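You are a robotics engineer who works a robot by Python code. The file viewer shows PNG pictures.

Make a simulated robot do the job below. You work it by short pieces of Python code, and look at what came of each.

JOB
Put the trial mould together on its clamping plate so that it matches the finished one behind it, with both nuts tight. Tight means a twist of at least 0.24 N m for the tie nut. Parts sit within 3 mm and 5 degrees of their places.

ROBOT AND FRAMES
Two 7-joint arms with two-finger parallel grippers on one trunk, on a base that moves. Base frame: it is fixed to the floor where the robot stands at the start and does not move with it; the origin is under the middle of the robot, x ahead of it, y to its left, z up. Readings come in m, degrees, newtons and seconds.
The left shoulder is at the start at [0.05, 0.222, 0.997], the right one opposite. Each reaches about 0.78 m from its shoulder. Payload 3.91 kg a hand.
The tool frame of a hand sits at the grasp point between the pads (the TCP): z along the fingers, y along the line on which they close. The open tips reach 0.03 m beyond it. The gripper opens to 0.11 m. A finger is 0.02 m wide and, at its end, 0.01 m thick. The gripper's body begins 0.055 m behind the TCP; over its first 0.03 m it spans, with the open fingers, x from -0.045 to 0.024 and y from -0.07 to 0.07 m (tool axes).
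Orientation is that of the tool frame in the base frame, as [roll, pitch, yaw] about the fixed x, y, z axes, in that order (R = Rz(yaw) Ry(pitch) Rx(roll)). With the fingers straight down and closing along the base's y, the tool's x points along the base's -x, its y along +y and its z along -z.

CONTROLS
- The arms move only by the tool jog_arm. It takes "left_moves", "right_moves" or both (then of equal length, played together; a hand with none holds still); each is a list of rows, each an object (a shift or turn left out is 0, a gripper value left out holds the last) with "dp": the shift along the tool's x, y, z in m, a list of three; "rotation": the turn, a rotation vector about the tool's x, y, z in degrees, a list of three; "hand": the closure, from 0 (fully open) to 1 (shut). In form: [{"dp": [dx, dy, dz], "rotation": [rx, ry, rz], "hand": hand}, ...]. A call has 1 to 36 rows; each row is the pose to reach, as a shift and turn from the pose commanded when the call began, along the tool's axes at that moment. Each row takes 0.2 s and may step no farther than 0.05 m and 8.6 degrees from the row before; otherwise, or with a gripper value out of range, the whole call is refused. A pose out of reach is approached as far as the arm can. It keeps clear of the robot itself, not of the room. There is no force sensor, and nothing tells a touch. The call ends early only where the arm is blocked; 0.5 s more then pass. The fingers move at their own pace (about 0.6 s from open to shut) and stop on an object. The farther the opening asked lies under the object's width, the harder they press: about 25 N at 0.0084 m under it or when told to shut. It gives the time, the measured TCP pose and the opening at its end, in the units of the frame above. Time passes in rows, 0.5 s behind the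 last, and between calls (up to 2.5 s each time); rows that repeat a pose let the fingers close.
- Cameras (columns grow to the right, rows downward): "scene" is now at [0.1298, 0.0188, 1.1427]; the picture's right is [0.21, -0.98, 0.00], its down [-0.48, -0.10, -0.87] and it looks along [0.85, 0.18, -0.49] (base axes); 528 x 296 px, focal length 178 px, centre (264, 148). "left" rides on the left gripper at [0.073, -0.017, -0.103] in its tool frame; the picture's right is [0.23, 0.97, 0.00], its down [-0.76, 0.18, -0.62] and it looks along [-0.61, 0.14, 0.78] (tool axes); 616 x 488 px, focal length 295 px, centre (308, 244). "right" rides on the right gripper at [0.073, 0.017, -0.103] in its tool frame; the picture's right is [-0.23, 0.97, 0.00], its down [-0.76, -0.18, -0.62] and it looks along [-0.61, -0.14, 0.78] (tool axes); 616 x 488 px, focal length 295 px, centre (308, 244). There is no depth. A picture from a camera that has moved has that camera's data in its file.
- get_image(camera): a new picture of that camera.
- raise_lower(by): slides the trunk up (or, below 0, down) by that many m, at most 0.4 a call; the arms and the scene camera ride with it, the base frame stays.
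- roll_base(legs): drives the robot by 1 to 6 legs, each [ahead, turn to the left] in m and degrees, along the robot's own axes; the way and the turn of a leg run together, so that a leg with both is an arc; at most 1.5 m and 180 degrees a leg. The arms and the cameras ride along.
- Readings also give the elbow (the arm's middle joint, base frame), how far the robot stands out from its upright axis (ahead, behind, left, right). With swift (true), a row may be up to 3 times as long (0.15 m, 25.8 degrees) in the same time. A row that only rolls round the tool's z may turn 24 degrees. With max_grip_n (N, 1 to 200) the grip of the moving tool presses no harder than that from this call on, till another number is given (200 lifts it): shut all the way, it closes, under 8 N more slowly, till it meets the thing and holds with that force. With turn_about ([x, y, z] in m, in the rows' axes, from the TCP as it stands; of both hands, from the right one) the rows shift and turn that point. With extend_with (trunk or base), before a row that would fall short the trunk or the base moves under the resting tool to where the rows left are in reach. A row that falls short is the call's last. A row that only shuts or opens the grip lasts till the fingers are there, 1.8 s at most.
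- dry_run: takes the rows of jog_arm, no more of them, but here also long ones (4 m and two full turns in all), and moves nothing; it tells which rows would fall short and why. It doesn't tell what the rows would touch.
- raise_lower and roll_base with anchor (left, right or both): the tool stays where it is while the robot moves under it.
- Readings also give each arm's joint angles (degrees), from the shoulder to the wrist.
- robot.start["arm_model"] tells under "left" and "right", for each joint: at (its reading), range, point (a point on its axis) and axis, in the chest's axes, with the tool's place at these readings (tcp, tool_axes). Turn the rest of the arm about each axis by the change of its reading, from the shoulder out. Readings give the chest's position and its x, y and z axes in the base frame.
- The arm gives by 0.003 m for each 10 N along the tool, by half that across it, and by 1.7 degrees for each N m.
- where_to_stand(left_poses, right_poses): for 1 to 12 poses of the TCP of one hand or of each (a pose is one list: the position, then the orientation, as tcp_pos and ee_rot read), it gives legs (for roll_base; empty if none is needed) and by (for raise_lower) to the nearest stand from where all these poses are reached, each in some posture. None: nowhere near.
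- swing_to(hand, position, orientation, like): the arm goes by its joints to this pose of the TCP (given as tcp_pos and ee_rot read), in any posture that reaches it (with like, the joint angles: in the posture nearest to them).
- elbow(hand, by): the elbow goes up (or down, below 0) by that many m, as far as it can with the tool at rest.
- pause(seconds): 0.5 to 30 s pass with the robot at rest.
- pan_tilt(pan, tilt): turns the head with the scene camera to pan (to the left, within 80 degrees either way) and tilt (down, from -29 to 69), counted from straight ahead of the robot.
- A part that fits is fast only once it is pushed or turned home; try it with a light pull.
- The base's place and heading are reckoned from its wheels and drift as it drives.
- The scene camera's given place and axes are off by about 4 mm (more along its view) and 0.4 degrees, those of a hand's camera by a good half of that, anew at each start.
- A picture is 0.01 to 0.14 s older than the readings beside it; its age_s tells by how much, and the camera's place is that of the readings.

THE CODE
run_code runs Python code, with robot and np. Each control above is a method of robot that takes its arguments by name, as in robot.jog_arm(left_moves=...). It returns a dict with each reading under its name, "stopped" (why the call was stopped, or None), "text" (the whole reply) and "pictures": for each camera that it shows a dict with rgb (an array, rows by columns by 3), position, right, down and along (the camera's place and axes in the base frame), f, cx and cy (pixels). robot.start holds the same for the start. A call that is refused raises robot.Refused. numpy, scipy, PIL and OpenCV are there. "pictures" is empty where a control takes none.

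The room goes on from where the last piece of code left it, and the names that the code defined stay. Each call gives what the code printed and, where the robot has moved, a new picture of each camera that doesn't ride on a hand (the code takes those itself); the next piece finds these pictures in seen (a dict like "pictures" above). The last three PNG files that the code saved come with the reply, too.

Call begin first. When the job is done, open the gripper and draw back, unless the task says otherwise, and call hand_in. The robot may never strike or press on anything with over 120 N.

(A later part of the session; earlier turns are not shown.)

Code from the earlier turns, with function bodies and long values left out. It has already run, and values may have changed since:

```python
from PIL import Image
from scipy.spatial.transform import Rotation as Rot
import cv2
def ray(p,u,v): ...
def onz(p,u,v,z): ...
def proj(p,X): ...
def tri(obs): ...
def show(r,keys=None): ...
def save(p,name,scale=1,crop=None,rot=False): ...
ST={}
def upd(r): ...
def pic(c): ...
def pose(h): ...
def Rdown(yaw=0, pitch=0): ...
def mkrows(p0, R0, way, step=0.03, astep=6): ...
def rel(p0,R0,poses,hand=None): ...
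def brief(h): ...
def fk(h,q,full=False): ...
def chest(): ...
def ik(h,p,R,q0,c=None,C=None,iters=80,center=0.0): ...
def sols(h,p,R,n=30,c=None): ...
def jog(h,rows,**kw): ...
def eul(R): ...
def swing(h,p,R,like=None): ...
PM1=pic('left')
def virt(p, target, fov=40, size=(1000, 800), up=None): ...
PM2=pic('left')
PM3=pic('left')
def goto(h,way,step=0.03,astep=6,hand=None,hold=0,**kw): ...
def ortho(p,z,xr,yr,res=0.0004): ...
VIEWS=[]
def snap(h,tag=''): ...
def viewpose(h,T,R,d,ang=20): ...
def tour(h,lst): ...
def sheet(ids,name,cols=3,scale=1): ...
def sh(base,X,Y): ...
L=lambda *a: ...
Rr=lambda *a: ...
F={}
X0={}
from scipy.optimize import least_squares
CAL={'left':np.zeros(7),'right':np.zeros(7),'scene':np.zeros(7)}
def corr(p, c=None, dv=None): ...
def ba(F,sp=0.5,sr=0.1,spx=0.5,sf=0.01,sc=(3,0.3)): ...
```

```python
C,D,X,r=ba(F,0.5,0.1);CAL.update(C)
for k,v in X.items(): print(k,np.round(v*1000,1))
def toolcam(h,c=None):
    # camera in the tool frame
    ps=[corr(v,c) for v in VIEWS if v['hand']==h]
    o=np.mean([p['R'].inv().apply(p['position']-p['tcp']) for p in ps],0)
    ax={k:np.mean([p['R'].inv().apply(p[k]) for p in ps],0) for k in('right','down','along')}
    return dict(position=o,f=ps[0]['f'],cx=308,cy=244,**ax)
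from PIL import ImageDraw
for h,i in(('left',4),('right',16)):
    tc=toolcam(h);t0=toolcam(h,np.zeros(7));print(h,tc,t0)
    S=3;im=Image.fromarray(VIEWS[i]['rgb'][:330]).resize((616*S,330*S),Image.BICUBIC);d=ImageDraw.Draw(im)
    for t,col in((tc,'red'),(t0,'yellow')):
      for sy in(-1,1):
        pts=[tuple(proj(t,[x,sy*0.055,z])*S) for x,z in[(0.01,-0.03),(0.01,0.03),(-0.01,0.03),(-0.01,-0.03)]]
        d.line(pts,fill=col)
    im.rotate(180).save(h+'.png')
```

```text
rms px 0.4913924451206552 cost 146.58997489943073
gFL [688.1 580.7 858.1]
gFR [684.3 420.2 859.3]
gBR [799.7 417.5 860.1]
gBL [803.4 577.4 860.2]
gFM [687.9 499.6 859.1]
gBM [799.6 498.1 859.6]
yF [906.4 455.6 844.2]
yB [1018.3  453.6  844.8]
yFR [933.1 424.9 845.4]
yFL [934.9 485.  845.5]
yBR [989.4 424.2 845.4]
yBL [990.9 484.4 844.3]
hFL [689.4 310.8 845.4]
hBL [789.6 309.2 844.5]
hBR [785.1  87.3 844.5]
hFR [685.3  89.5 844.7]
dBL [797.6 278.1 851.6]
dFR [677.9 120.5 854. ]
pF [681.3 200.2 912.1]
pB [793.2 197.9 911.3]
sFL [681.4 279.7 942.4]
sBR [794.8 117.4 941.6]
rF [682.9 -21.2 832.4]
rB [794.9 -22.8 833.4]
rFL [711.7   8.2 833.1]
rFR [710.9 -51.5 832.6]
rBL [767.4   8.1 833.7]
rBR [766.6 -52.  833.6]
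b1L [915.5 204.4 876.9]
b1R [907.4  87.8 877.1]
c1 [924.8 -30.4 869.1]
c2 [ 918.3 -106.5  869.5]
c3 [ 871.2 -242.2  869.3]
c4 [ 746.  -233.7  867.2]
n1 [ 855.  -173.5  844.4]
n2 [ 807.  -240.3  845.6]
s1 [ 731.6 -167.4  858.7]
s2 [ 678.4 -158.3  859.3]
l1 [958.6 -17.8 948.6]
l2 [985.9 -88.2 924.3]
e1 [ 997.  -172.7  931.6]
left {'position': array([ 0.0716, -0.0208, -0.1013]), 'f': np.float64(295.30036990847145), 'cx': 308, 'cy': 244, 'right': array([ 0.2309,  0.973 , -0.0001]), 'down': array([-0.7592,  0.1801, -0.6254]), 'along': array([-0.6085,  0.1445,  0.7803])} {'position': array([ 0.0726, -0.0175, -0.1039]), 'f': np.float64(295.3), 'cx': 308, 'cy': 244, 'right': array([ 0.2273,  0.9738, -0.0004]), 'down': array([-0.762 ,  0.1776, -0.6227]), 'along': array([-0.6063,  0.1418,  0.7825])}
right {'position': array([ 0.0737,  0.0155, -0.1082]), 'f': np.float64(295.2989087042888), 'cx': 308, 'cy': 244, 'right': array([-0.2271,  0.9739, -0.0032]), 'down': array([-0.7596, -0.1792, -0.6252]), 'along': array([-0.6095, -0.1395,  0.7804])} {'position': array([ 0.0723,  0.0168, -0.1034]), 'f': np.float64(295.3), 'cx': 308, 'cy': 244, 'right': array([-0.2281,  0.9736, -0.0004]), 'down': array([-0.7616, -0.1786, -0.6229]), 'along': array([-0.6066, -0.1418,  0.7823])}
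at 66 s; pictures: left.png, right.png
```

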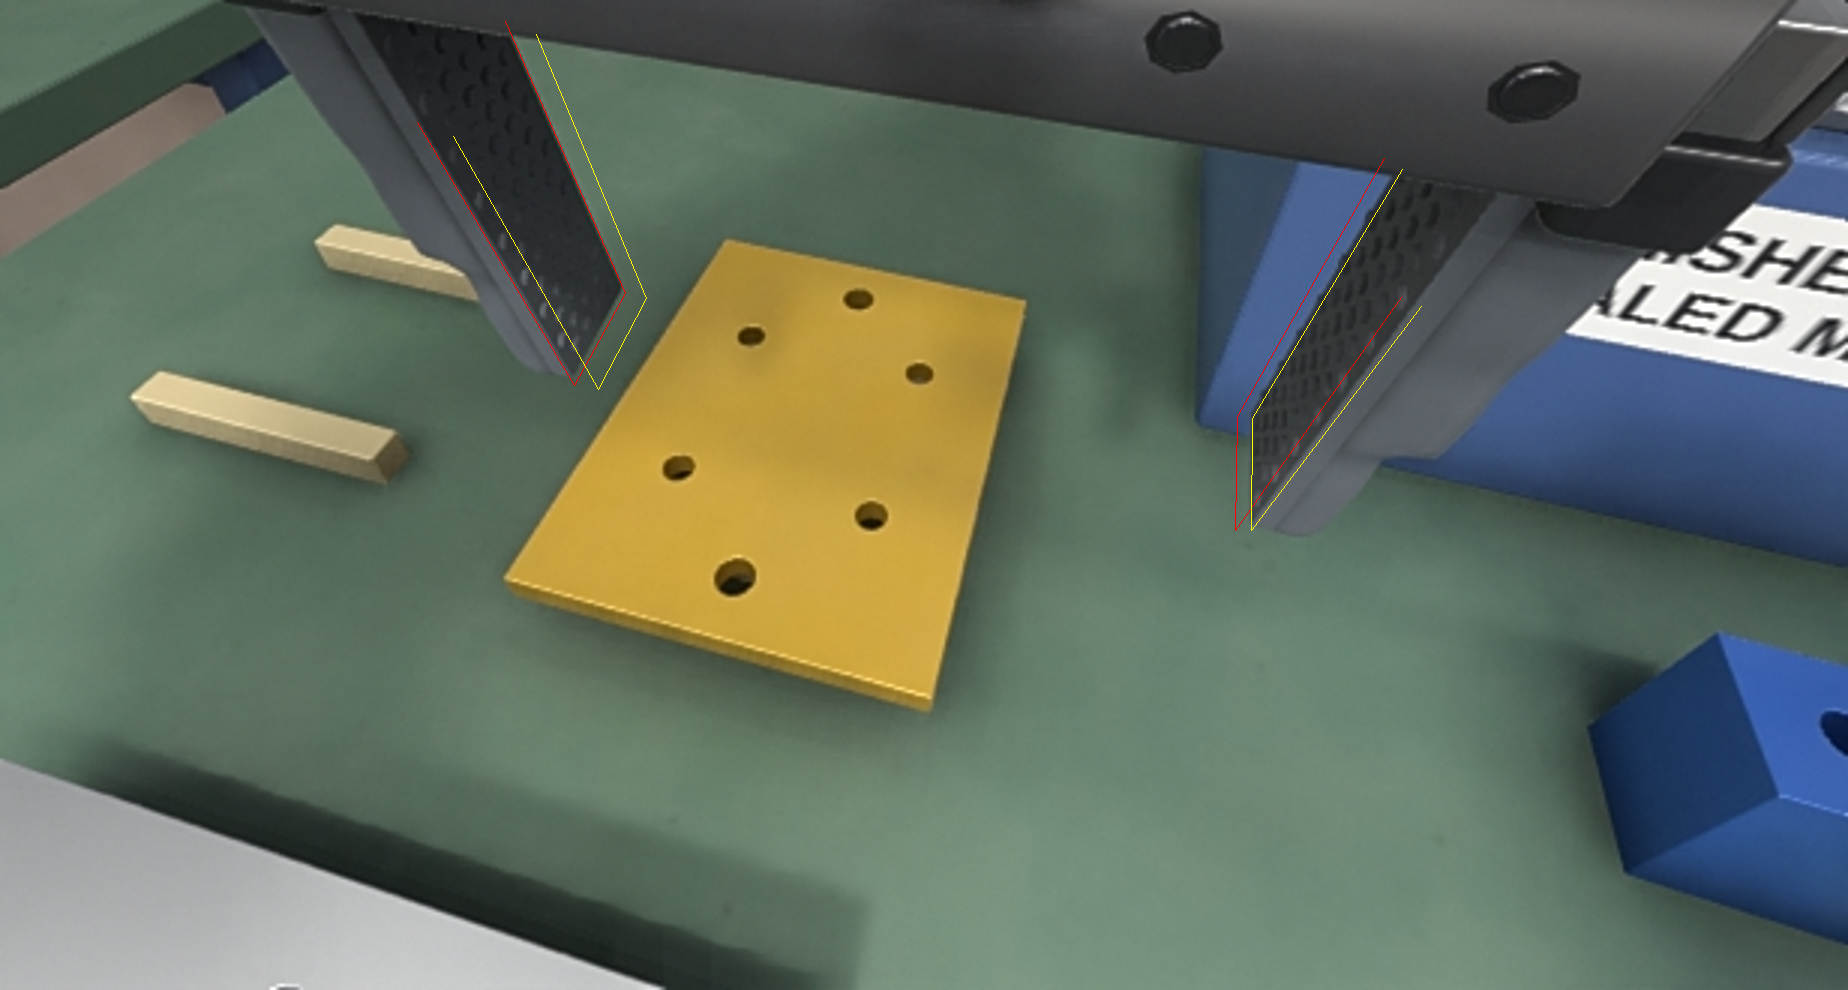

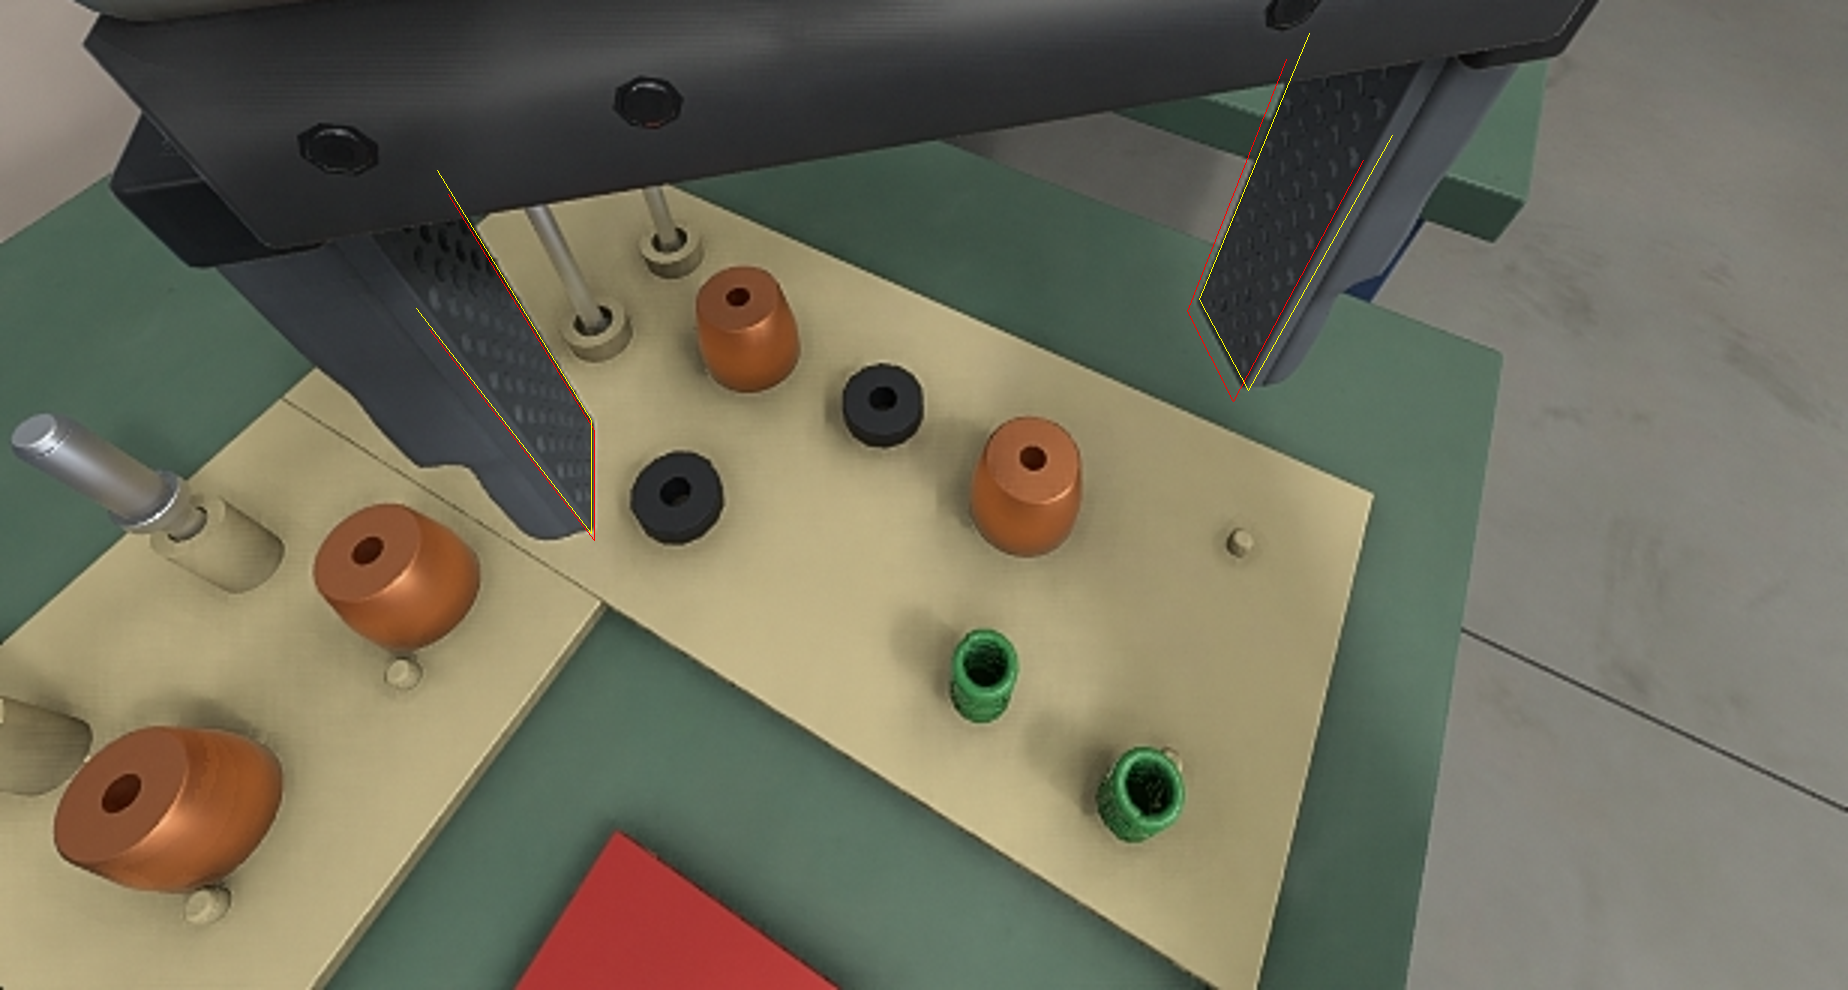

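```python
def orthoim(p,z,cx,cy,hx,hy,res=0.0002,grid=10,marks=()):
    a=ortho(p,z,(cx-hx,cx+hx),(cy-hy,cy+hy),res);im=Image.fromarray(a);d=ImageDraw.Draw(im)
    g=grid/1000
    for x in np.arange(np.ceil((cx-hx)/g)*g,cx+hx,g):
        v=(cx+hx-x)/res;d.line([(0,v),(12,v)],fill='yellow');d.text((14,v-5),str(int(round(x*1000))),fill='yellow')
    for y in np.arange(np.ceil((cy-hy)/g)*g,cy+hy,g):
        u=(cy+hy-y)/res;d.line([(u,0),(u,12)],fill='yellow');d.text((u-8,14),str(int(round(y*1000))),fill='yellow')
    for m in marks:
        u=(cy+hy-m[1])/res;v=(cx+hx-m[0])/res;r=m[2]/res
        d.ellipse([u-r,v-r,u+r,v+r],outline='cyan')
    return im
cv=lambda i:corr(VIEWS[i],dv=D.get(i))
orthoim(cv(1),0.8595,0.744,0.499,0.09,0.11,marks=[(X[k][0],X[k][1],0.0055) for k in X if k[0]=='g']).save('a.png')
a=orthoim(cv(4),0.845,0.962,0.455,0.09,0.07);b=orthoim(cv(9),0.833,0.739,-0.022,0.09,0.07)
Image.fromarray(np.hstack([np.array(a)[:900],np.array(b)[:900]])).save('b.png')
for P in(PM1,PM2,PM3):P['hand']='left'
V2=virt(corr(PM2),[1.05,0.17,1.03],75,(1300,1000));V3=virt(corr(PM3),[1.08,0.17,1.05],60,(1300,1000))
V2o=virt(PM2,[1.05,0.17,1.03],75,(1300,1000));V3o=virt(PM3,[1.08,0.17,1.05],60,(1300,1000))
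def back(Vo,P,u,v):
    o,d=ray(Vo,u,v);uv=proj(P,o+d);return (corr(P),*uv)
for n,a,b in [('gTL',(254,424),(166,640)),('gTR',(885,424),(941,628)),('studFL',(329,351),(236,522)),('studBR',(764,356),(807,288)),('lead1',(817,265),(886,421)),('lead2',(416,292),(311,212)),('c1',(494,323),(443,416)),('c2',(663,323),(668,413)),('gBL',(259,499),(191,704)),('cpL',(200,672),(161,830)),('yTL',(393,603),(362,766))]:
    print(n,*tri([back(V2o,PM2,*a),back(V3o,PM3,*b)]))
```

```text
gTL [1.0218 0.2908 1.0599] [array([0., 0.]), array([-0., -0.])]
gTR [1.0165 0.096  1.0602] [array([0.8, 0.1]), array([-0.9, -0.4])]
studFL [1.04   0.2727 1.0824] [array([-0., -0.]), array([0., 0.])]
studBR [1.1513 0.111  1.0821] [array([0.6, 0.1]), array([-0.6, -0.2])]
lead1 [1.0368 0.1135 1.1104] [array([-0.2, -0. ]), array([0.2, 0.1])]
lead2 [1.1555 0.2698 1.1104] [array([-0., -0.]), array([0., 0.])]
c1 [1.0685 0.2228 1.0928] [array([-0.1, -0. ]), array([0.1, 0. ])]
c2 [1.0668 0.1626 1.0931] [array([0.5, 0.1]), array([-0.5, -0.1])]
gBL [1.0207 0.2904 1.0366] [array([-0., -0.]), array([0.1, 0. ])]
cpL [1.0217 0.3136 0.9801] [array([0.2, 0. ]), array([-0.2,  0. ])]
yTL [1.0257 0.2522 1.0013] [array([0.2, 0. ]), array([-0.2, -0. ])]
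at 66 s; pictures: a.png, b.png
```

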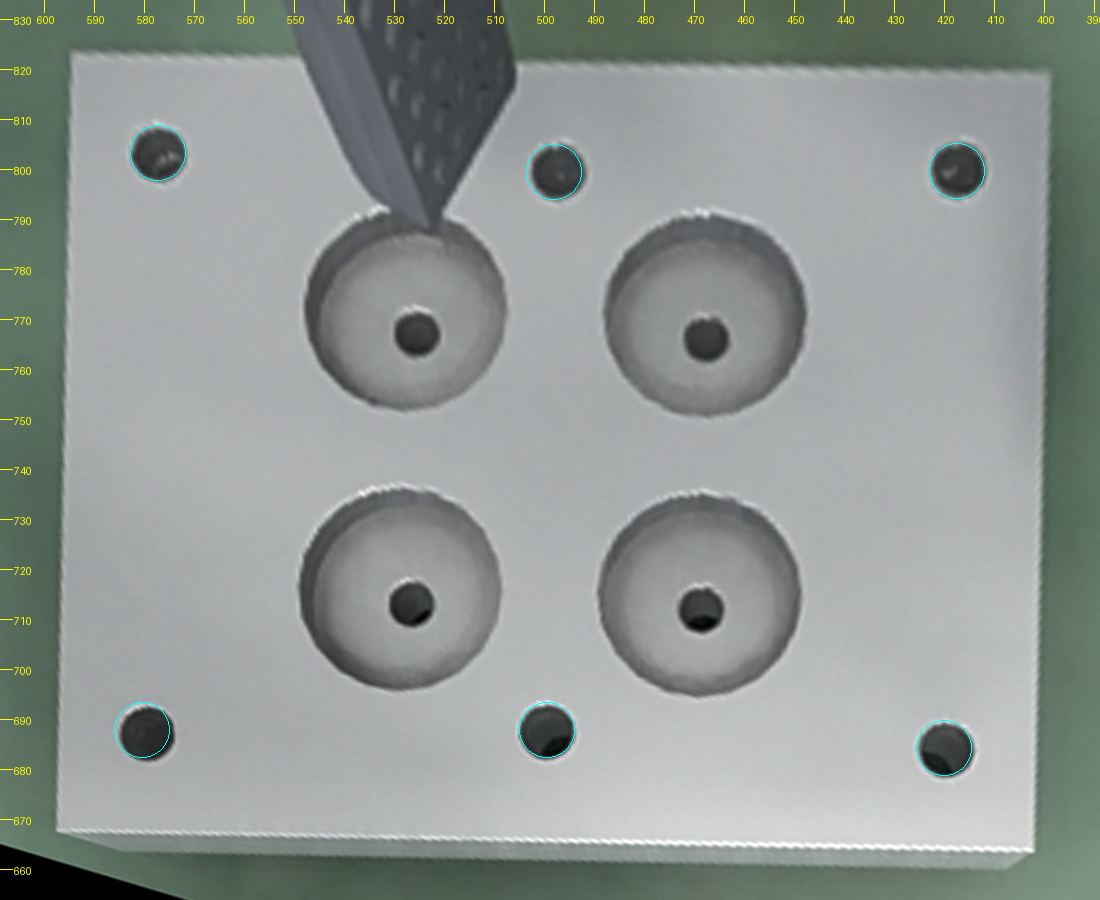

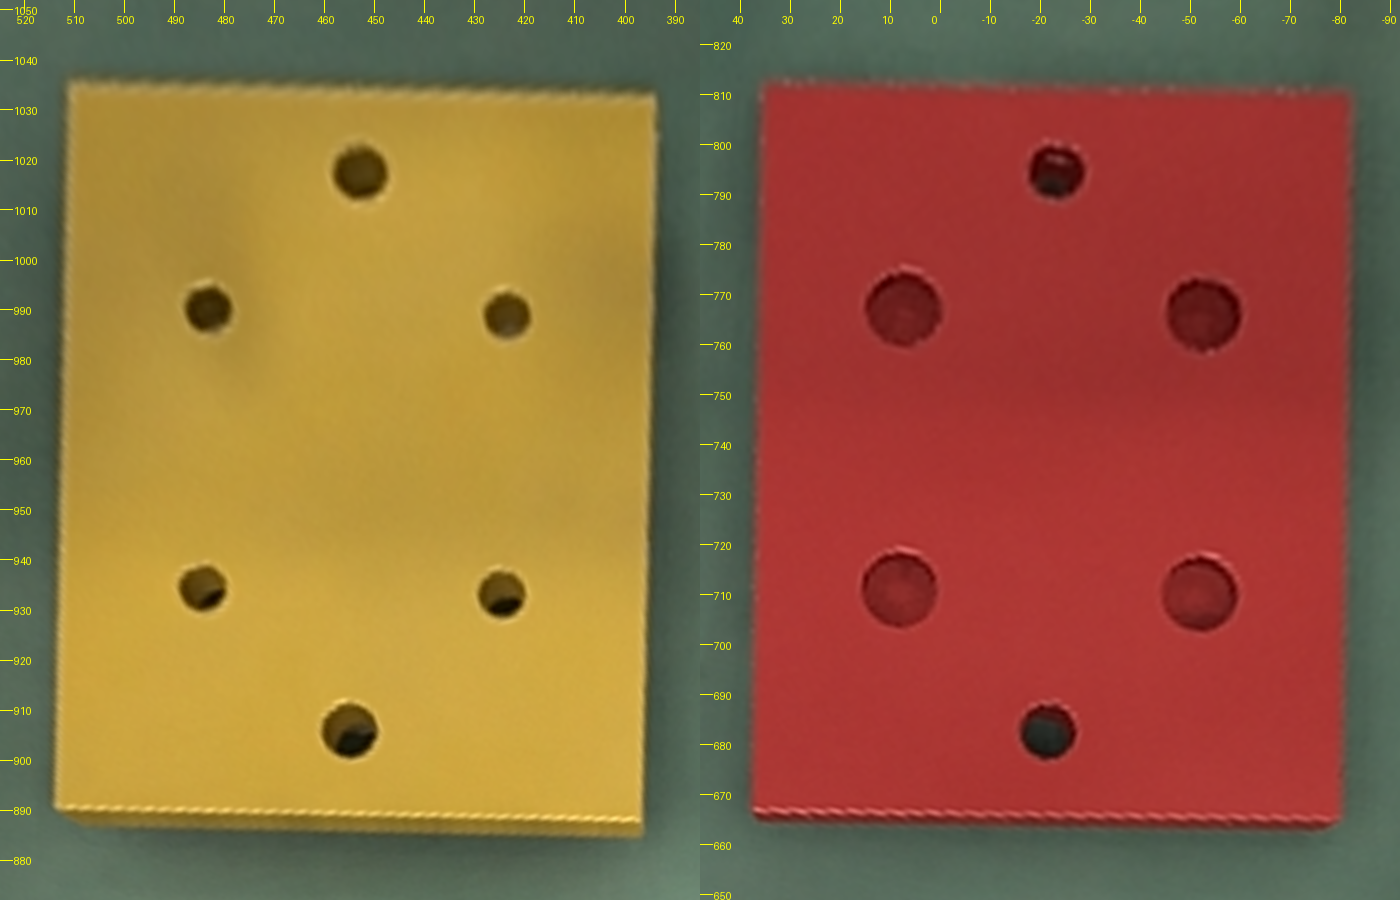

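```python
upd(robot.pan_tilt(pan=0,tilt=69));save(pic('scene'),'a',2)
upd(robot.pan_tilt(pan=0,tilt=40))
QB=[96,14,-96,91,96,-86,0]
def two(c,w,z,base,cz,tilt=0,yaw=0):
    bx,by,hd=base;Cm=Rot.from_euler('z',hd,degrees=True).as_matrix();out=[]
    for h,s in(('left',1),('right',-1)):
        p=np.array([c[0],c[1],z])+Rot.from_euler('z',yaw,degrees=True).apply([0,s*(w/2+0.01),0])
        q,e,el,m=ik(h,p,Rdown(yaw-90*s,tilt),QB,c=np.array([bx,by,cz]),C=Cm,center=0.3)
        out.append(f"{h} {np.round(q)} e={e:.3f} el={el} m={m:.0f}")
    print(c,base,cz);print('   '+'\n   '.join(out))
for cz in(1.05,1.12):
  two((0.739,-0.022),0.118,0.853,(0.30,0.177,0),cz)
  two((0.739,-0.022),0.118,0.853,(0.36,0.177,0),cz)
  two((0.738,0.199),0.118,0.99,(0.36,0.177,0),cz)
  two((0.738,0.199),0.118,0.87,(0.36,0.177,0),cz)
  two((0.744,0.499),0.196,0.87,(0.36,0.177,30),cz)
  two((0.962,0.455),0.118,0.865,(0.42,0.25,20),cz)
  two((0.962,0.455),0.118,0.865,(0.42,0.42,0),cz)
```

```text
(0.739, -0.022) (0.3, 0.177, 0) 1.05
   left [ 91. -12. -93.  61.  92. -88. -17.] e=0.000 el=[0.6367 0.3169 1.0525] m=11
   right [ 91.  58. -92. 104.  90. -88. -44.] e=0.000 el=[ 0.5263 -0.2858  1.0513] m=27
(0.739, -0.022) (0.36, 0.177, 0) 1.05
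   left [ 93.  -9. -95.  77.  94. -86.  -4.] e=0.000 el=[0.7004 0.3325 1.0629] m=14
   right [ 89.  66. -91. 119.  89. -89. -37.] e=0.000 el=[ 0.5497 -0.3087  1.048 ] m=25
(0.738, 0.199) (0.36, 0.177, 0) 1.05
   left [115.  32. -94. 108. 113. -92. -15.] e=0.000 el=[0.6474 0.5416 1.1609] m=23
   right [115.  24. -93. 104. 113. -91. -11.] e=0.000 el=[ 0.6649 -0.1488  1.1652] m=24
(0.738, 0.199) (0.36, 0.177, 0) 1.05
   left [ 98.  33. -97. 114.  95. -85. -10.] e=0.000 el=[0.6669 0.5468 1.0844] m=30
   right [ 98.  25. -97. 109.  96. -84.  -7.] e=0.000 el=[ 0.6857 -0.1525  1.0878] m=31
(0.744, 0.499) (0.36, 0.177, 30) 1.05
   left [ 93.  30. -93.  71.  93. -89. -79.] e=0.000 el=[0.4574 0.6424 1.0623] m=26
   right [ 96.  15. -96.  89.  96. -86.  14.] e=0.000 el=[0.7946 0.1075 1.079 ] m=29
(0.962, 0.455) (0.42, 0.25, 20) 1.05
   left [ 89.   1. -85.  33.  85. -92. -78.] e=0.000 el=[0.676  0.5635 1.047 ] m=23
   right [ 91.  10. -91.  58.  92. -90. -23.] e=0.000 el=[0.8329 0.1279 1.0563] m=25
(0.962, 0.455) (0.42, 0.42, 0) 1.05
   left [ 92.  20. -93.  69.  93. -89. -42.] e=0.000 el=[0.756  0.7263 1.0605] m=26
   right [ 92.   9. -92.  60.  92. -89. -39.] e=0.000 el=[0.7671 0.1732 1.0579] m=26
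(0.739, -0.022) (0.3, 0.177, 0) 1.12
   left [ 80. -13. -92.  59.  82. -85. -18.] e=0.000 el=[0.6313 0.3136 1.0703] m=10
   right [ 77.  57. -88. 102.  81. -83. -44.] e=0.000 el=[ 0.5264 -0.2825  1.0807] m=32
(0.739, -0.022) (0.36, 0.177, 0) 1.12
   left [ 81.  -9. -95.  75.  83. -84.  -5.] e=0.000 el=[0.6968 0.3309 1.0749] m=14
   right [ 74.  65. -86. 117.  79. -83. -37.] e=0.000 el=[ 0.5499 -0.3057  1.0808] m=27
(0.738, 0.199) (0.36, 0.177, 0) 1.12
   left [106.  33. -96. 113. 103. -87. -12.] e=0.000 el=[0.6603 0.546  1.189 ] m=28
   right [106.  25. -96. 108. 104. -86.  -8.] e=0.000 el=[ 0.6787 -0.1522  1.193 ] m=29
(0.738, 0.199) (0.36, 0.177, 0) 1.12
   left [ 86.  33. -97. 113.  83. -83. -10.] e=0.000 el=[0.669  0.5456 1.0996] m=31
   right [ 87.  25. -98. 108.  84. -82.  -6.] e=0.000 el=[ 0.6882 -0.1512  1.1018] m=33
(0.744, 0.499) (0.36, 0.177, 30) 1.12
   left [ 83.  30. -90.  70.  85. -85. -79.] e=0.000 el=[0.4584 0.6399 1.0873] m=30
   right [ 86.  14. -96.  88.  86. -83.  14.] e=0.000 el=[0.7945 0.1091 1.096 ] m=32
(0.962, 0.455) (0.42, 0.25, 20) 1.12
   left [ 81.  -1. -81.  29.  78. -87. -80.] e=0.000 el=[0.6756 0.5539 1.0768] m=22
   right [ 82.  10. -89.  56.  84. -85. -23.] e=0.000 el=[0.8295 0.1308 1.0798] m=30
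(0.962, 0.455) (0.42, 0.42, 0) 1.12
   left [ 83.  20. -90.  67.  85. -85. -42.] e=0.000 el=[0.7547 0.7231 1.0834] m=30
   right [ 82.   8. -90.  58.  84. -85. -39.] e=0.000 el=[0.7649 0.1768 1.0806] m=30
at 69 s; pictures: scene, a.png
```

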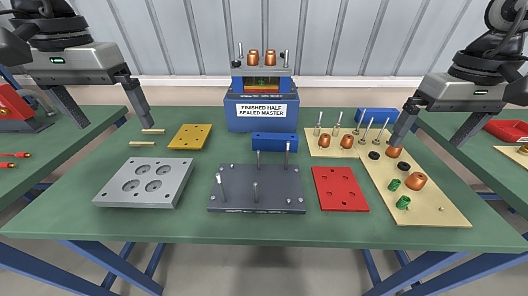

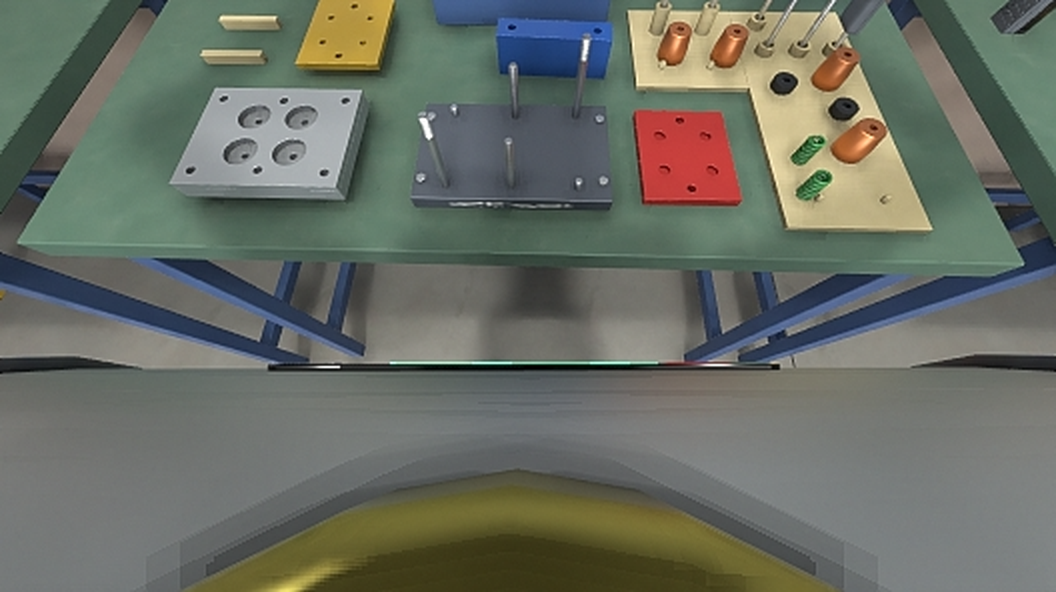

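```python
for h,s,y in(('left',1,0.42),('right',-1,-0.06)):
    goto(h,[([0.72,y,1.10],Rdown(0,0))])
    p=[0.74,y,1.08];R=Rdown(-90*s,0)
    q,e,el,m=ik(h,p,R,QB,center=0.3);print(q,e,el,m)
    try:
        r=swing(h,p,R,like=q);brief(h)
    except robot.Refused as e: print('refused',e)
```

```text
[ 120.7895   48.3257  -99.7087   94.9569  111.5101 -101.6381  -43.2876] 5.297946232777903e-16 [0.534  0.6116 1.2048] 13.36189659680025
left t 75.2 [0.7392, 0.42, 1.0807] [-179.8, 0.0, 90.1] gap 0.1097 q [126.1, 47.1, -106.6, 94.1, 114.8, -98.9, -45.1] el [0.5271, 0.6069, 1.2184]
[ 121.1131   48.8749  -99.7824   95.2066  111.5785 -101.8959  -42.7645] 2.5300868622403837e-16 [ 0.5361 -0.2531  1.2034] 13.104129573469493
right t 82.0 [0.7394, -0.0606, 1.0793] [-180.0, -0.1, -90.2] gap 0.1106 q [125.0, 48.5, -105.1, 95.6, 113.7, -99.4, -43.5] el [0.533, -0.2518, 1.213]
at 82 s; pictures: scene
```

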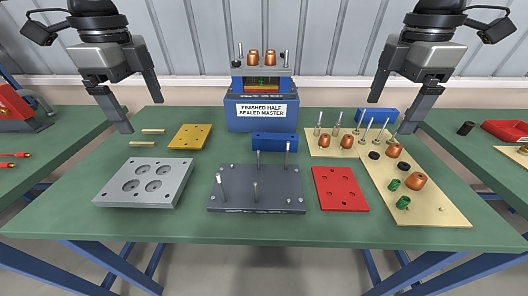

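```python
R=Rdown(-160,25);p=[0.66,0.42,1.05]
print(ik('left',p,R,ST['left_joint angles'],center=0.3))
goto('left',[(p,R)]);brief('left')
s=snap('left');V=virt(corr(s),[0.35,0.2,0.8],95,(1200,1000));
im=Image.fromarray(V['rgb']);d=ImageDraw.Draw(im)
for x in(0.3,0.4,0.5,0.58):
    d.line([tuple(proj(V,[x,0.18,z])) for z in(0.3,0.82,1.1)],fill='yellow');d.text(tuple(proj(V,[x,0.18,0.82])),str(x),fill='red')
im.save('a.png')
```

```text
(array([ 113.3856,   54.6889,  -97.2307,   99.5875,  129.2046, -109.0225, -109.0836]), np.float64(5.483030951750347e-16), array([0.5214, 0.634 , 1.1696]), np.float64(5.977460046601351))
left t 85.1 [0.6595, 0.4193, 1.0485] [179.8, 24.8, 19.7] gap 0.1097 q [113.4, 54.7, -97.0, 99.6, 129.2, -109.0, -109.1] el [0.5204, 0.6337, 1.1691]
at 85 s; pictures: scene, a.png
```

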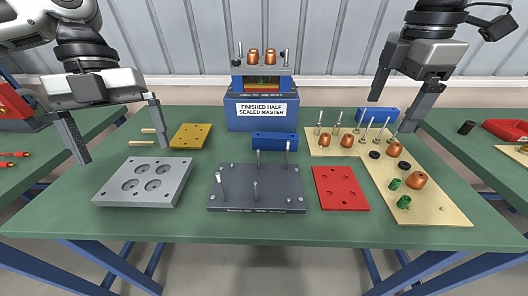

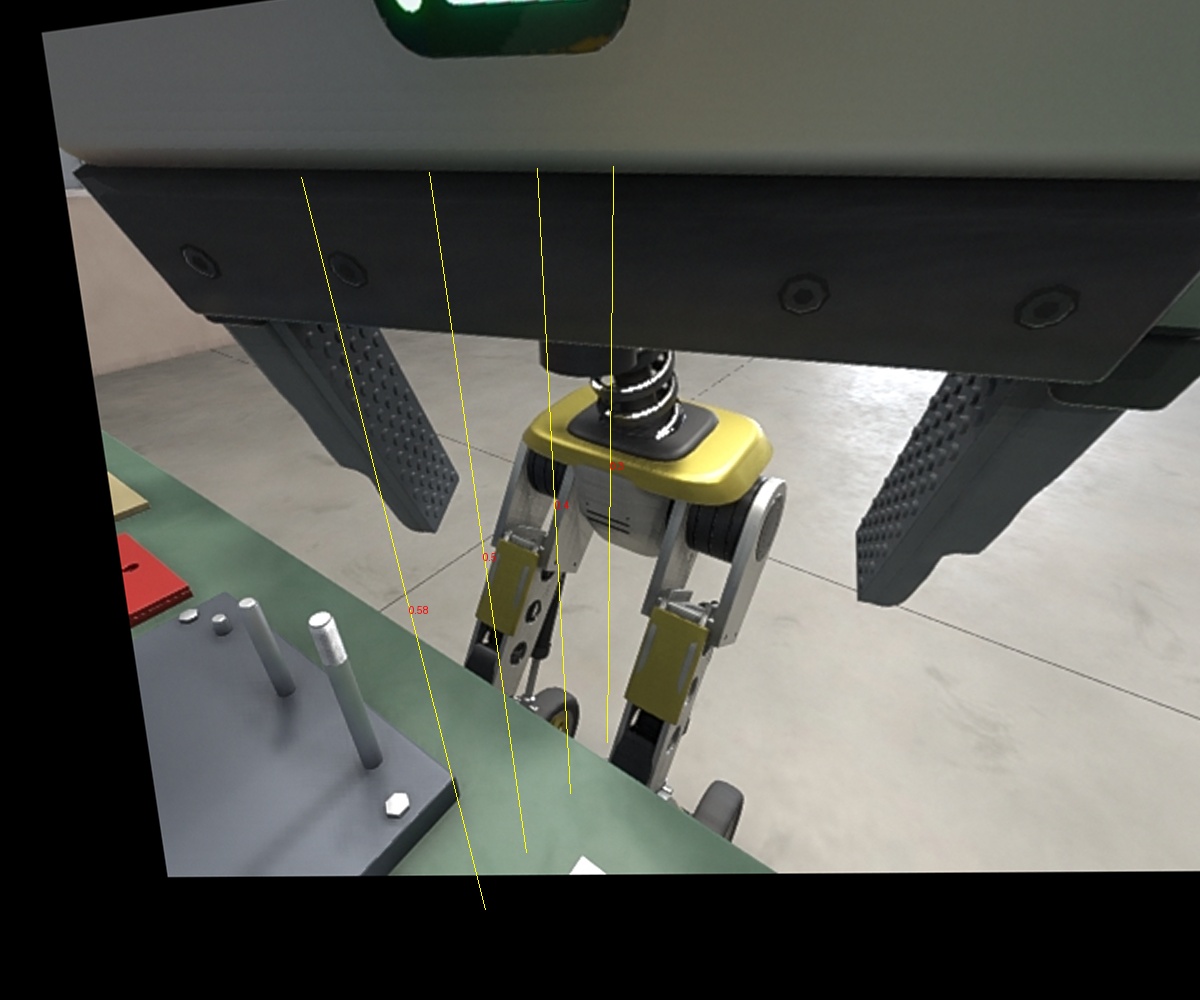

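```python
goto('left',[([0.74,0.33,1.05],Rdown(0,0))]);brief('left')
R=Rdown(90,62);p=[0.74,0.17,1.13]
print(ik('right',p,R,ST['right_joint angles'],center=0.3))
goto('right',[(p,R)]);brief('right')
def toolortho(s,h,axis,off,half=0.12,res=0.00025,zc=-0.06):
    P,R=pose(h);c=corr(s)
    a=np.arange(-half,half,res);A,Z=np.meshgrid(a,a+zc)
    T=np.stack([A,np.full_like(A,off),Z],-1) if axis=='x' else np.stack([np.full_like(A,off),A,Z],-1)
    Dd=R.apply(T.reshape(-1,3)).reshape(T.shape)+P-c['position'];w=Dd@c['along']
    mx=c['cx']+c['f']*(Dd@c['right'])/w-0.5;my=c['cy']+c['f']*(Dd@c['down'])/w-0.5
    im=Image.fromarray(cv2.remap(c['rgb'],mx.astype('f4'),my.astype('f4'),cv2.INTER_CUBIC));d=ImageDraw.Draw(im)
    for g in np.arange(-half,half,0.02):
        u=(g+half)/res;d.line([(u,0),(u,len(a))],fill=(255,255,0));d.text((u+2,2),str(int(round(g*1000))),fill='red')
        d.line([(0,u),(len(a),u)],fill=(255,255,0));d.text((2,u+2),str(int(round((g+zc)*1000))),fill='red')
    return im
s=snap('right');toolortho(s,'left','x',-0.055).save('a.png')
goto('left',[([0.74,0.33,1.05],Rdown(-90,0))],hand=0.5,hold=3);brief('left')
s=snap('right');toolortho(s,'left','y',-0.01).save('b.png')
```

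```text
left t 90.8 [0.7418, 0.3322, 1.0491] [-180.0, -0.4, -179.9] gap 0.1097 q [131.8, 32.2, -119.9, 95.2, 124.4, -83.5, 51.3] el [0.5511, 0.5463, 1.2615]
(array([ 74.4161,  31.0529, -43.7449,  99.6527, 108.0978, -72.6239, -23.9342]), np.float64(3.694601308378216e-16), array([ 0.6104, -0.1835,  1.0403]), np.float64(42.376077945703145))
right t 93.5 [0.7383, 0.1708, 1.1319] [179.8, 62.0, -90.2] gap 0.1106 q [105.3, 42.5, -86.3, 99.4, 140.1, -49.9, -41.1] el [0.583, -0.2279, 1.1572]
left t 97.2 [0.7404, 0.3292, 1.0487] [-179.9, 0.0, 90.4] gap 0.0546 q [123.0, 35.3, -107.5, 96.1, 116.5, -90.0, -33.5] el [0.5632, 0.5592, 1.2342]
at 97 s; pictures: scene, a.png, b.png
```

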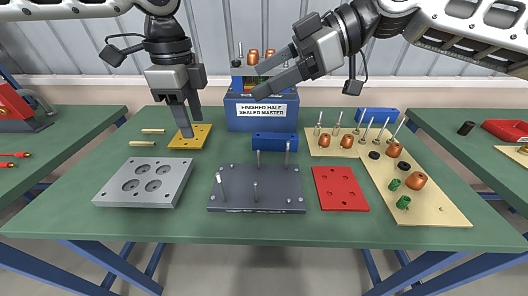

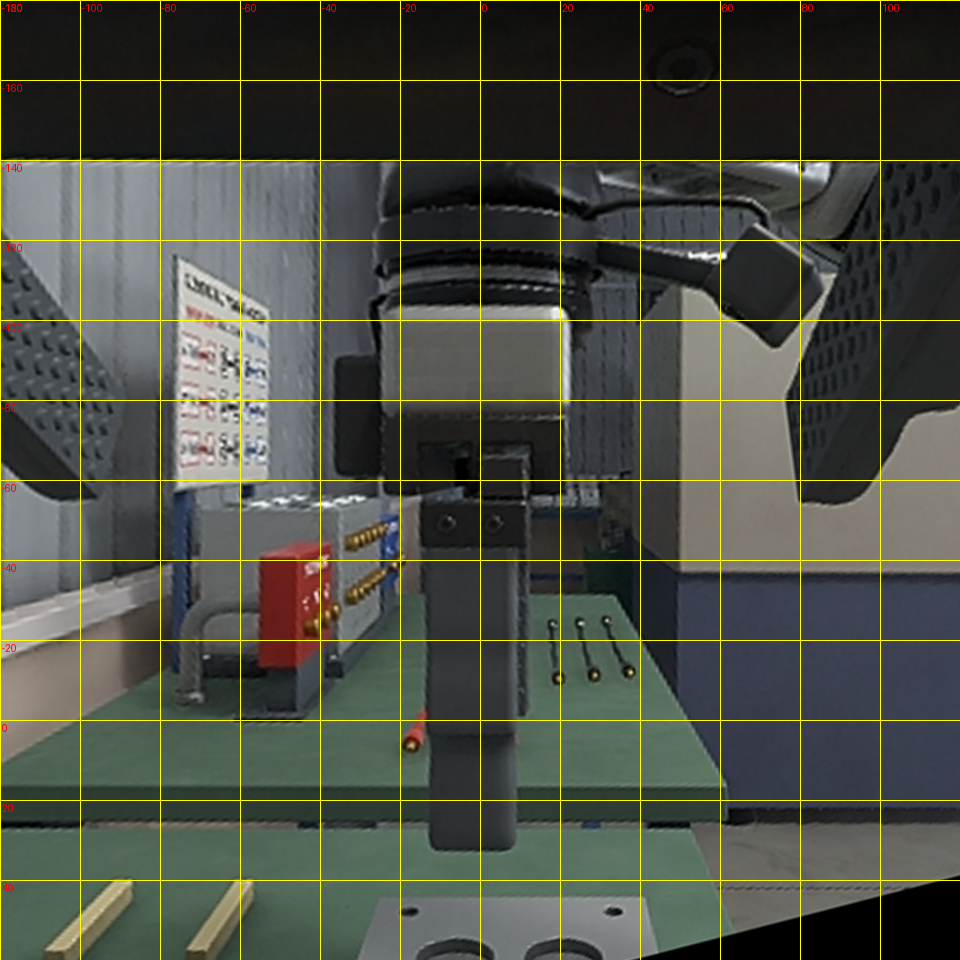

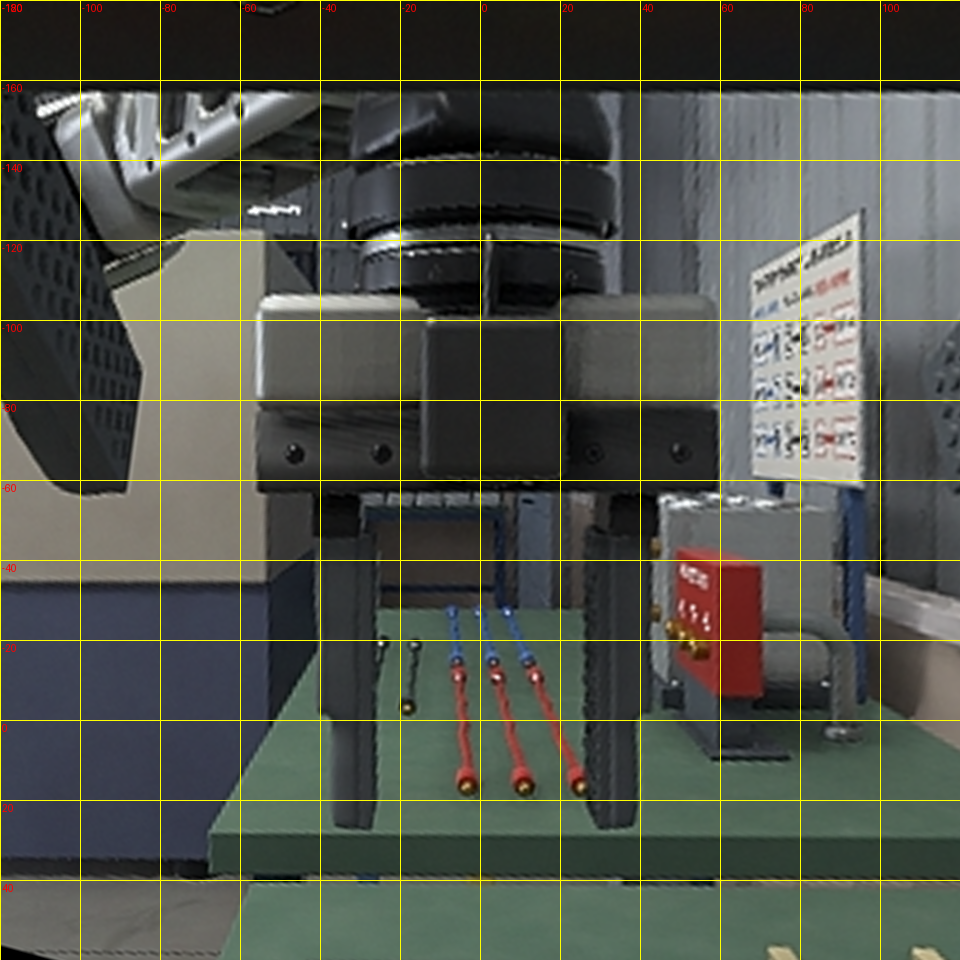

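```python
CMD={}
def sync(h): CMD[h]=pose(h)
def play(tr,hand=None,tol=0.005,atol=2,check=True,**kw):
    # tr: {hand:[absolute commanded poses]} of equal length; tracks commanded pose in CMD
    n=len(next(iter(tr.values())));i=0
    while i<n:
        args={h+'_moves':rel(*CMD[h],tr[h][i:i+36],hand.get(h) if isinstance(hand,dict) else hand) for h in tr}
        r=upd(robot.jog_arm(**args,**kw));bad=bool(r['stopped'])
        extra=[l for l in r['text'].split('\n') if l.split(':')[0] not in ST]
        for h in tr:
            CMD[h]=tr[h][min(i+35,n-1)]
            e,a=err(h)
            if check and (np.linalg.norm(e)>tol*1000 or np.linalg.norm(a)>atol): bad=True
        if extra: print('NOTE',extra)
        if bad:
            print('PROBLEM',r['stopped'],{h:err(h) for h in tr});raise RuntimeError('off target')
        i+=36
    return r
def err(h):
    p,R=pose(h);return np.round((p-CMD[h][0])*1000,1),np.round((R*CMD[h][1].inv()).as_rotvec(degrees=True),2)
def go(h,way,step=0.03,astep=6,hand=None,hold=0,**kw):
    ps=mkrows(*CMD[h],way,step,astep);ps+=[ps[-1]]*hold
    return play({h:ps},hand,**kw)
def go2(wl,wr,step=0.03,astep=6,hand=None,hold=0,**kw):
    tr={'left':[],'right':[]};cur=dict(CMD)
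    for a,b in zip(wl,wr):
        tg={'left':(np.array(a[0],float),a[1]),'right':(np.array(b[0],float),b[1])}
        n=max(len(mkrows(*cur[h],[tg[h]],step,astep)) for h in tg)
        for h in tg:
            p,R=cur[h];rv=(R.inv()*tg[h][1]).as_rotvec()
            tr[h]+=[(p+(tg[h][0]-p)*i/n,R*Rot.from_rotvec(rv*i/n)) for i in range(1,n+1)]
        cur=tg
    for h in tr: tr[h]+=[tr[h][-1]]*hold
    return play(tr,hand,**kw)
sync('left');sync('right')
go('right',[([0.74,0.05,1.08],Rdown(90,0))])
go2([([0.75,0.28,1.0],Rdown(-90))],[([0.726,0.118,1.0],Rdown(90))],hand=0.6,hold=3)
for h in('left','right'): brief(h);print(err(h))
a=snap('left');b=snap('right');sheet([a['id'],b['id']],'a',1,2.5)
```

```text
left t 101.3 [0.7482, 0.28, 0.999] [179.5, -0.1, 89.9] gap 0.0436 q [116.9, 27.7, -108.0, 94.9, 112.8, -83.6, -28.4] el [0.5929, 0.5256, 1.2124]
(array([-1.8,  0. , -1. ]), array([ 0.1, -0.5, -0.1]))
right t 101.3 [0.728, 0.1193, 0.9992] [-179.9, -0.3, -89.5] gap 0.0437 q [118.8, 22.7, -108.5, 96.9, 115.5, -81.3, -22.2] el [0.603, -0.1384, 1.2282]
(array([ 2. ,  1.3, -0.8]), array([-0.3, -0.1,  0.5]))
at 101 s; pictures: scene, a.png
```

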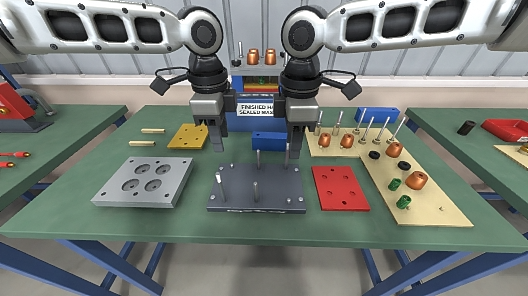

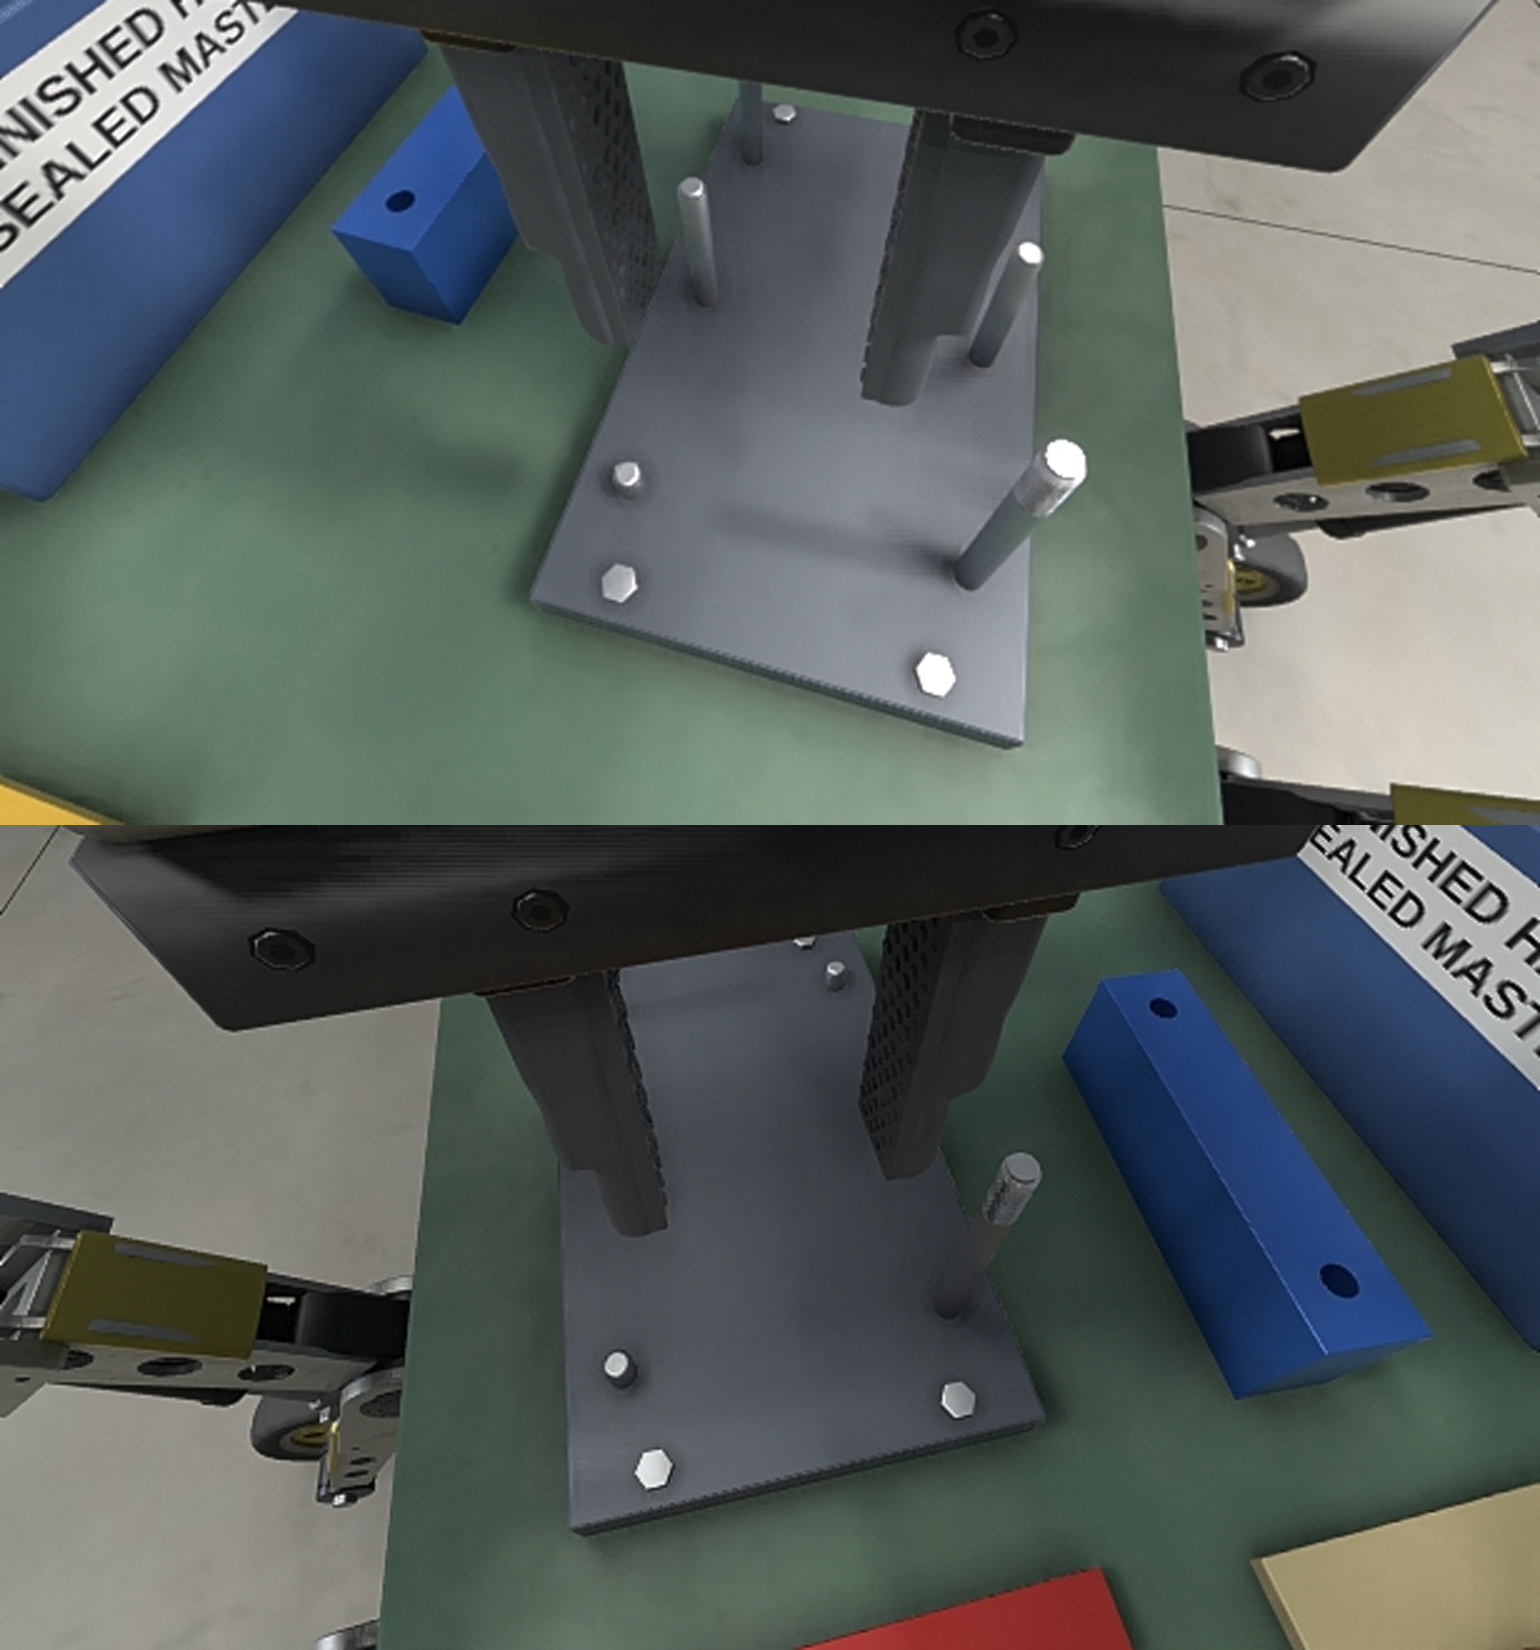

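```python
from scipy.ndimage import map_coordinates,gaussian_filter1d
def projN(c,Xs):
    d=Xs-c['position'];w=d@c['along']
    return np.stack([c['cx']+c['f']*(d@c['right'])/w,c['cy']+c['f']*(d@c['down'])/w],-1)
def samp(img,uv):
    return map_coordinates(img,[uv[...,1]-0.5,uv[...,0]-0.5],order=1,mode='nearest')
def chan(c,ch):
    f=c['rgb'].astype(float)
    return f.mean(2) if ch is None else f@np.array(ch,float)
def circ(c,C0,r,pol,ch=None,search=0.0025,hexa=None,iters=3,freer=True,Rp=None,n=48):
    # pol=+1: brighter inside, -1: darker inside. Returns centre, radius, rms(mm), share of inliers
    img=chan(c,ch);C0=np.array(C0,float);th=np.arange(n)*2*np.pi/n
    ex,ey=(np.array([1.,0,0]),np.array([0,1.,0])) if Rp is None else (Rp[:,0],Rp[:,1])
    U=np.outer(np.cos(th),ex)+np.outer(np.sin(th),ey)
    sh_=np.ones(n) if hexa is None else np.cos(np.pi/6)/np.cos((th-hexa)%(np.pi/3)-np.pi/6)
    for it in range(iters):
        s=min(search/(1+0.5*it),r*0.8);t=np.linspace(-s,s,41)
        Pn=C0+U[:,None,:]*(r*sh_[:,None]+t)[...,None]
        g=-pol*gaussian_filter1d(samp(img,projN(c,Pn)),2,axis=1,order=1,mode='nearest')
        g=np.clip(g,0,None);k=g.argmax(1);gm=g.max(1)
        gg=np.clip(g-0.5*gm[:,None],0,None)*(np.abs(t[None]-t[k][:,None])<0.0012)
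        off=(gg*t).sum(1)/(gg.sum(1)+1e-9)
        w0=np.clip(gm/(np.percentile(gm,70)+1e-9),0,1)*((k>0)&(k<40))
        A=np.c_[np.cos(th),np.sin(th),sh_*freer];w=w0.copy()
        for _ in range(6):
            x=np.linalg.lstsq(A*w[:,None],off*w,rcond=None)[0];e=off-A@x
            w=w0/np.sqrt(1+(e/0.0003)**2)
        C0=C0+x[0]*ex+x[1]*ey;r=r+x[2]*freer
    ok=(np.abs(e)<0.0005)&(w0>0.3)
    return C0,r,1000*np.sqrt(np.mean(e[ok]**2)) if ok.any() else 9,ok.mean()
def bolts(s,names):
    c=corr(s);return [circ(c,X[k],0.0058,1,hexa=np.radians(-1.1)) for k in names]
for s,n in((a,['hFL','hBL']),(b,['hFR','hBR'])):
    for hx in(0,30):
        print(hx,[circ(corr(s),X[k],0.0058,1,hexa=np.radians(hx-1.1)) for k in n])
im1=orthoim(corr(a),0.8447,0.738,0.25,0.09,0.08,marks=[(X[k][0],X[k][1],0.0058) for k in X if k[0]=='h'])
im2=orthoim(corr(b),0.8447,0.738,0.15,0.09,0.08,marks=[(X[k][0],X[k][1],0.0058) for k in X if k[0]=='h'])
Image.fromarray(np.hstack([np.array(im1)[:900],np.array(im2)[:900]])).save('a.png')
```

```text
0 [(array([0.6897, 0.3114, 0.8454]), np.float64(0.005818169508160098), np.float64(0.1331309005871169), np.float64(1.0)), (array([0.7894, 0.3093, 0.8445]), np.float64(0.005903030050461412), np.float64(0.14383738757548403), np.float64(1.0))]
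30 [(array([0.6898, 0.3114, 0.8454]), np.float64(0.005742024266767161), np.float64(0.27141819695076297), np.float64(0.7083333333333334)), (array([0.7894, 0.3093, 0.8445]), np.float64(0.005867501431879067), np.float64(0.25909929425268696), np.float64(0.6041666666666666))]
0 [(array([0.6853, 0.0895, 0.8447]), np.float64(0.005730542129069814), np.float64(0.12638888988049518), np.float64(1.0)), (array([0.7854, 0.0874, 0.8445]), np.float64(0.005867223240992539), np.float64(0.1509522505707053), np.float64(1.0))]
30 [(array([0.6853, 0.0896, 0.8447]), np.float64(0.005698002961160531), np.float64(0.29207657805351617), np.float64(0.7916666666666666)), (array([0.7854, 0.0874, 0.8445]), np.float64(0.005906250881416506), np.float64(0.29414706190082873), np.float64(0.7708333333333334))]
at 101 s; pictures: a.png
```

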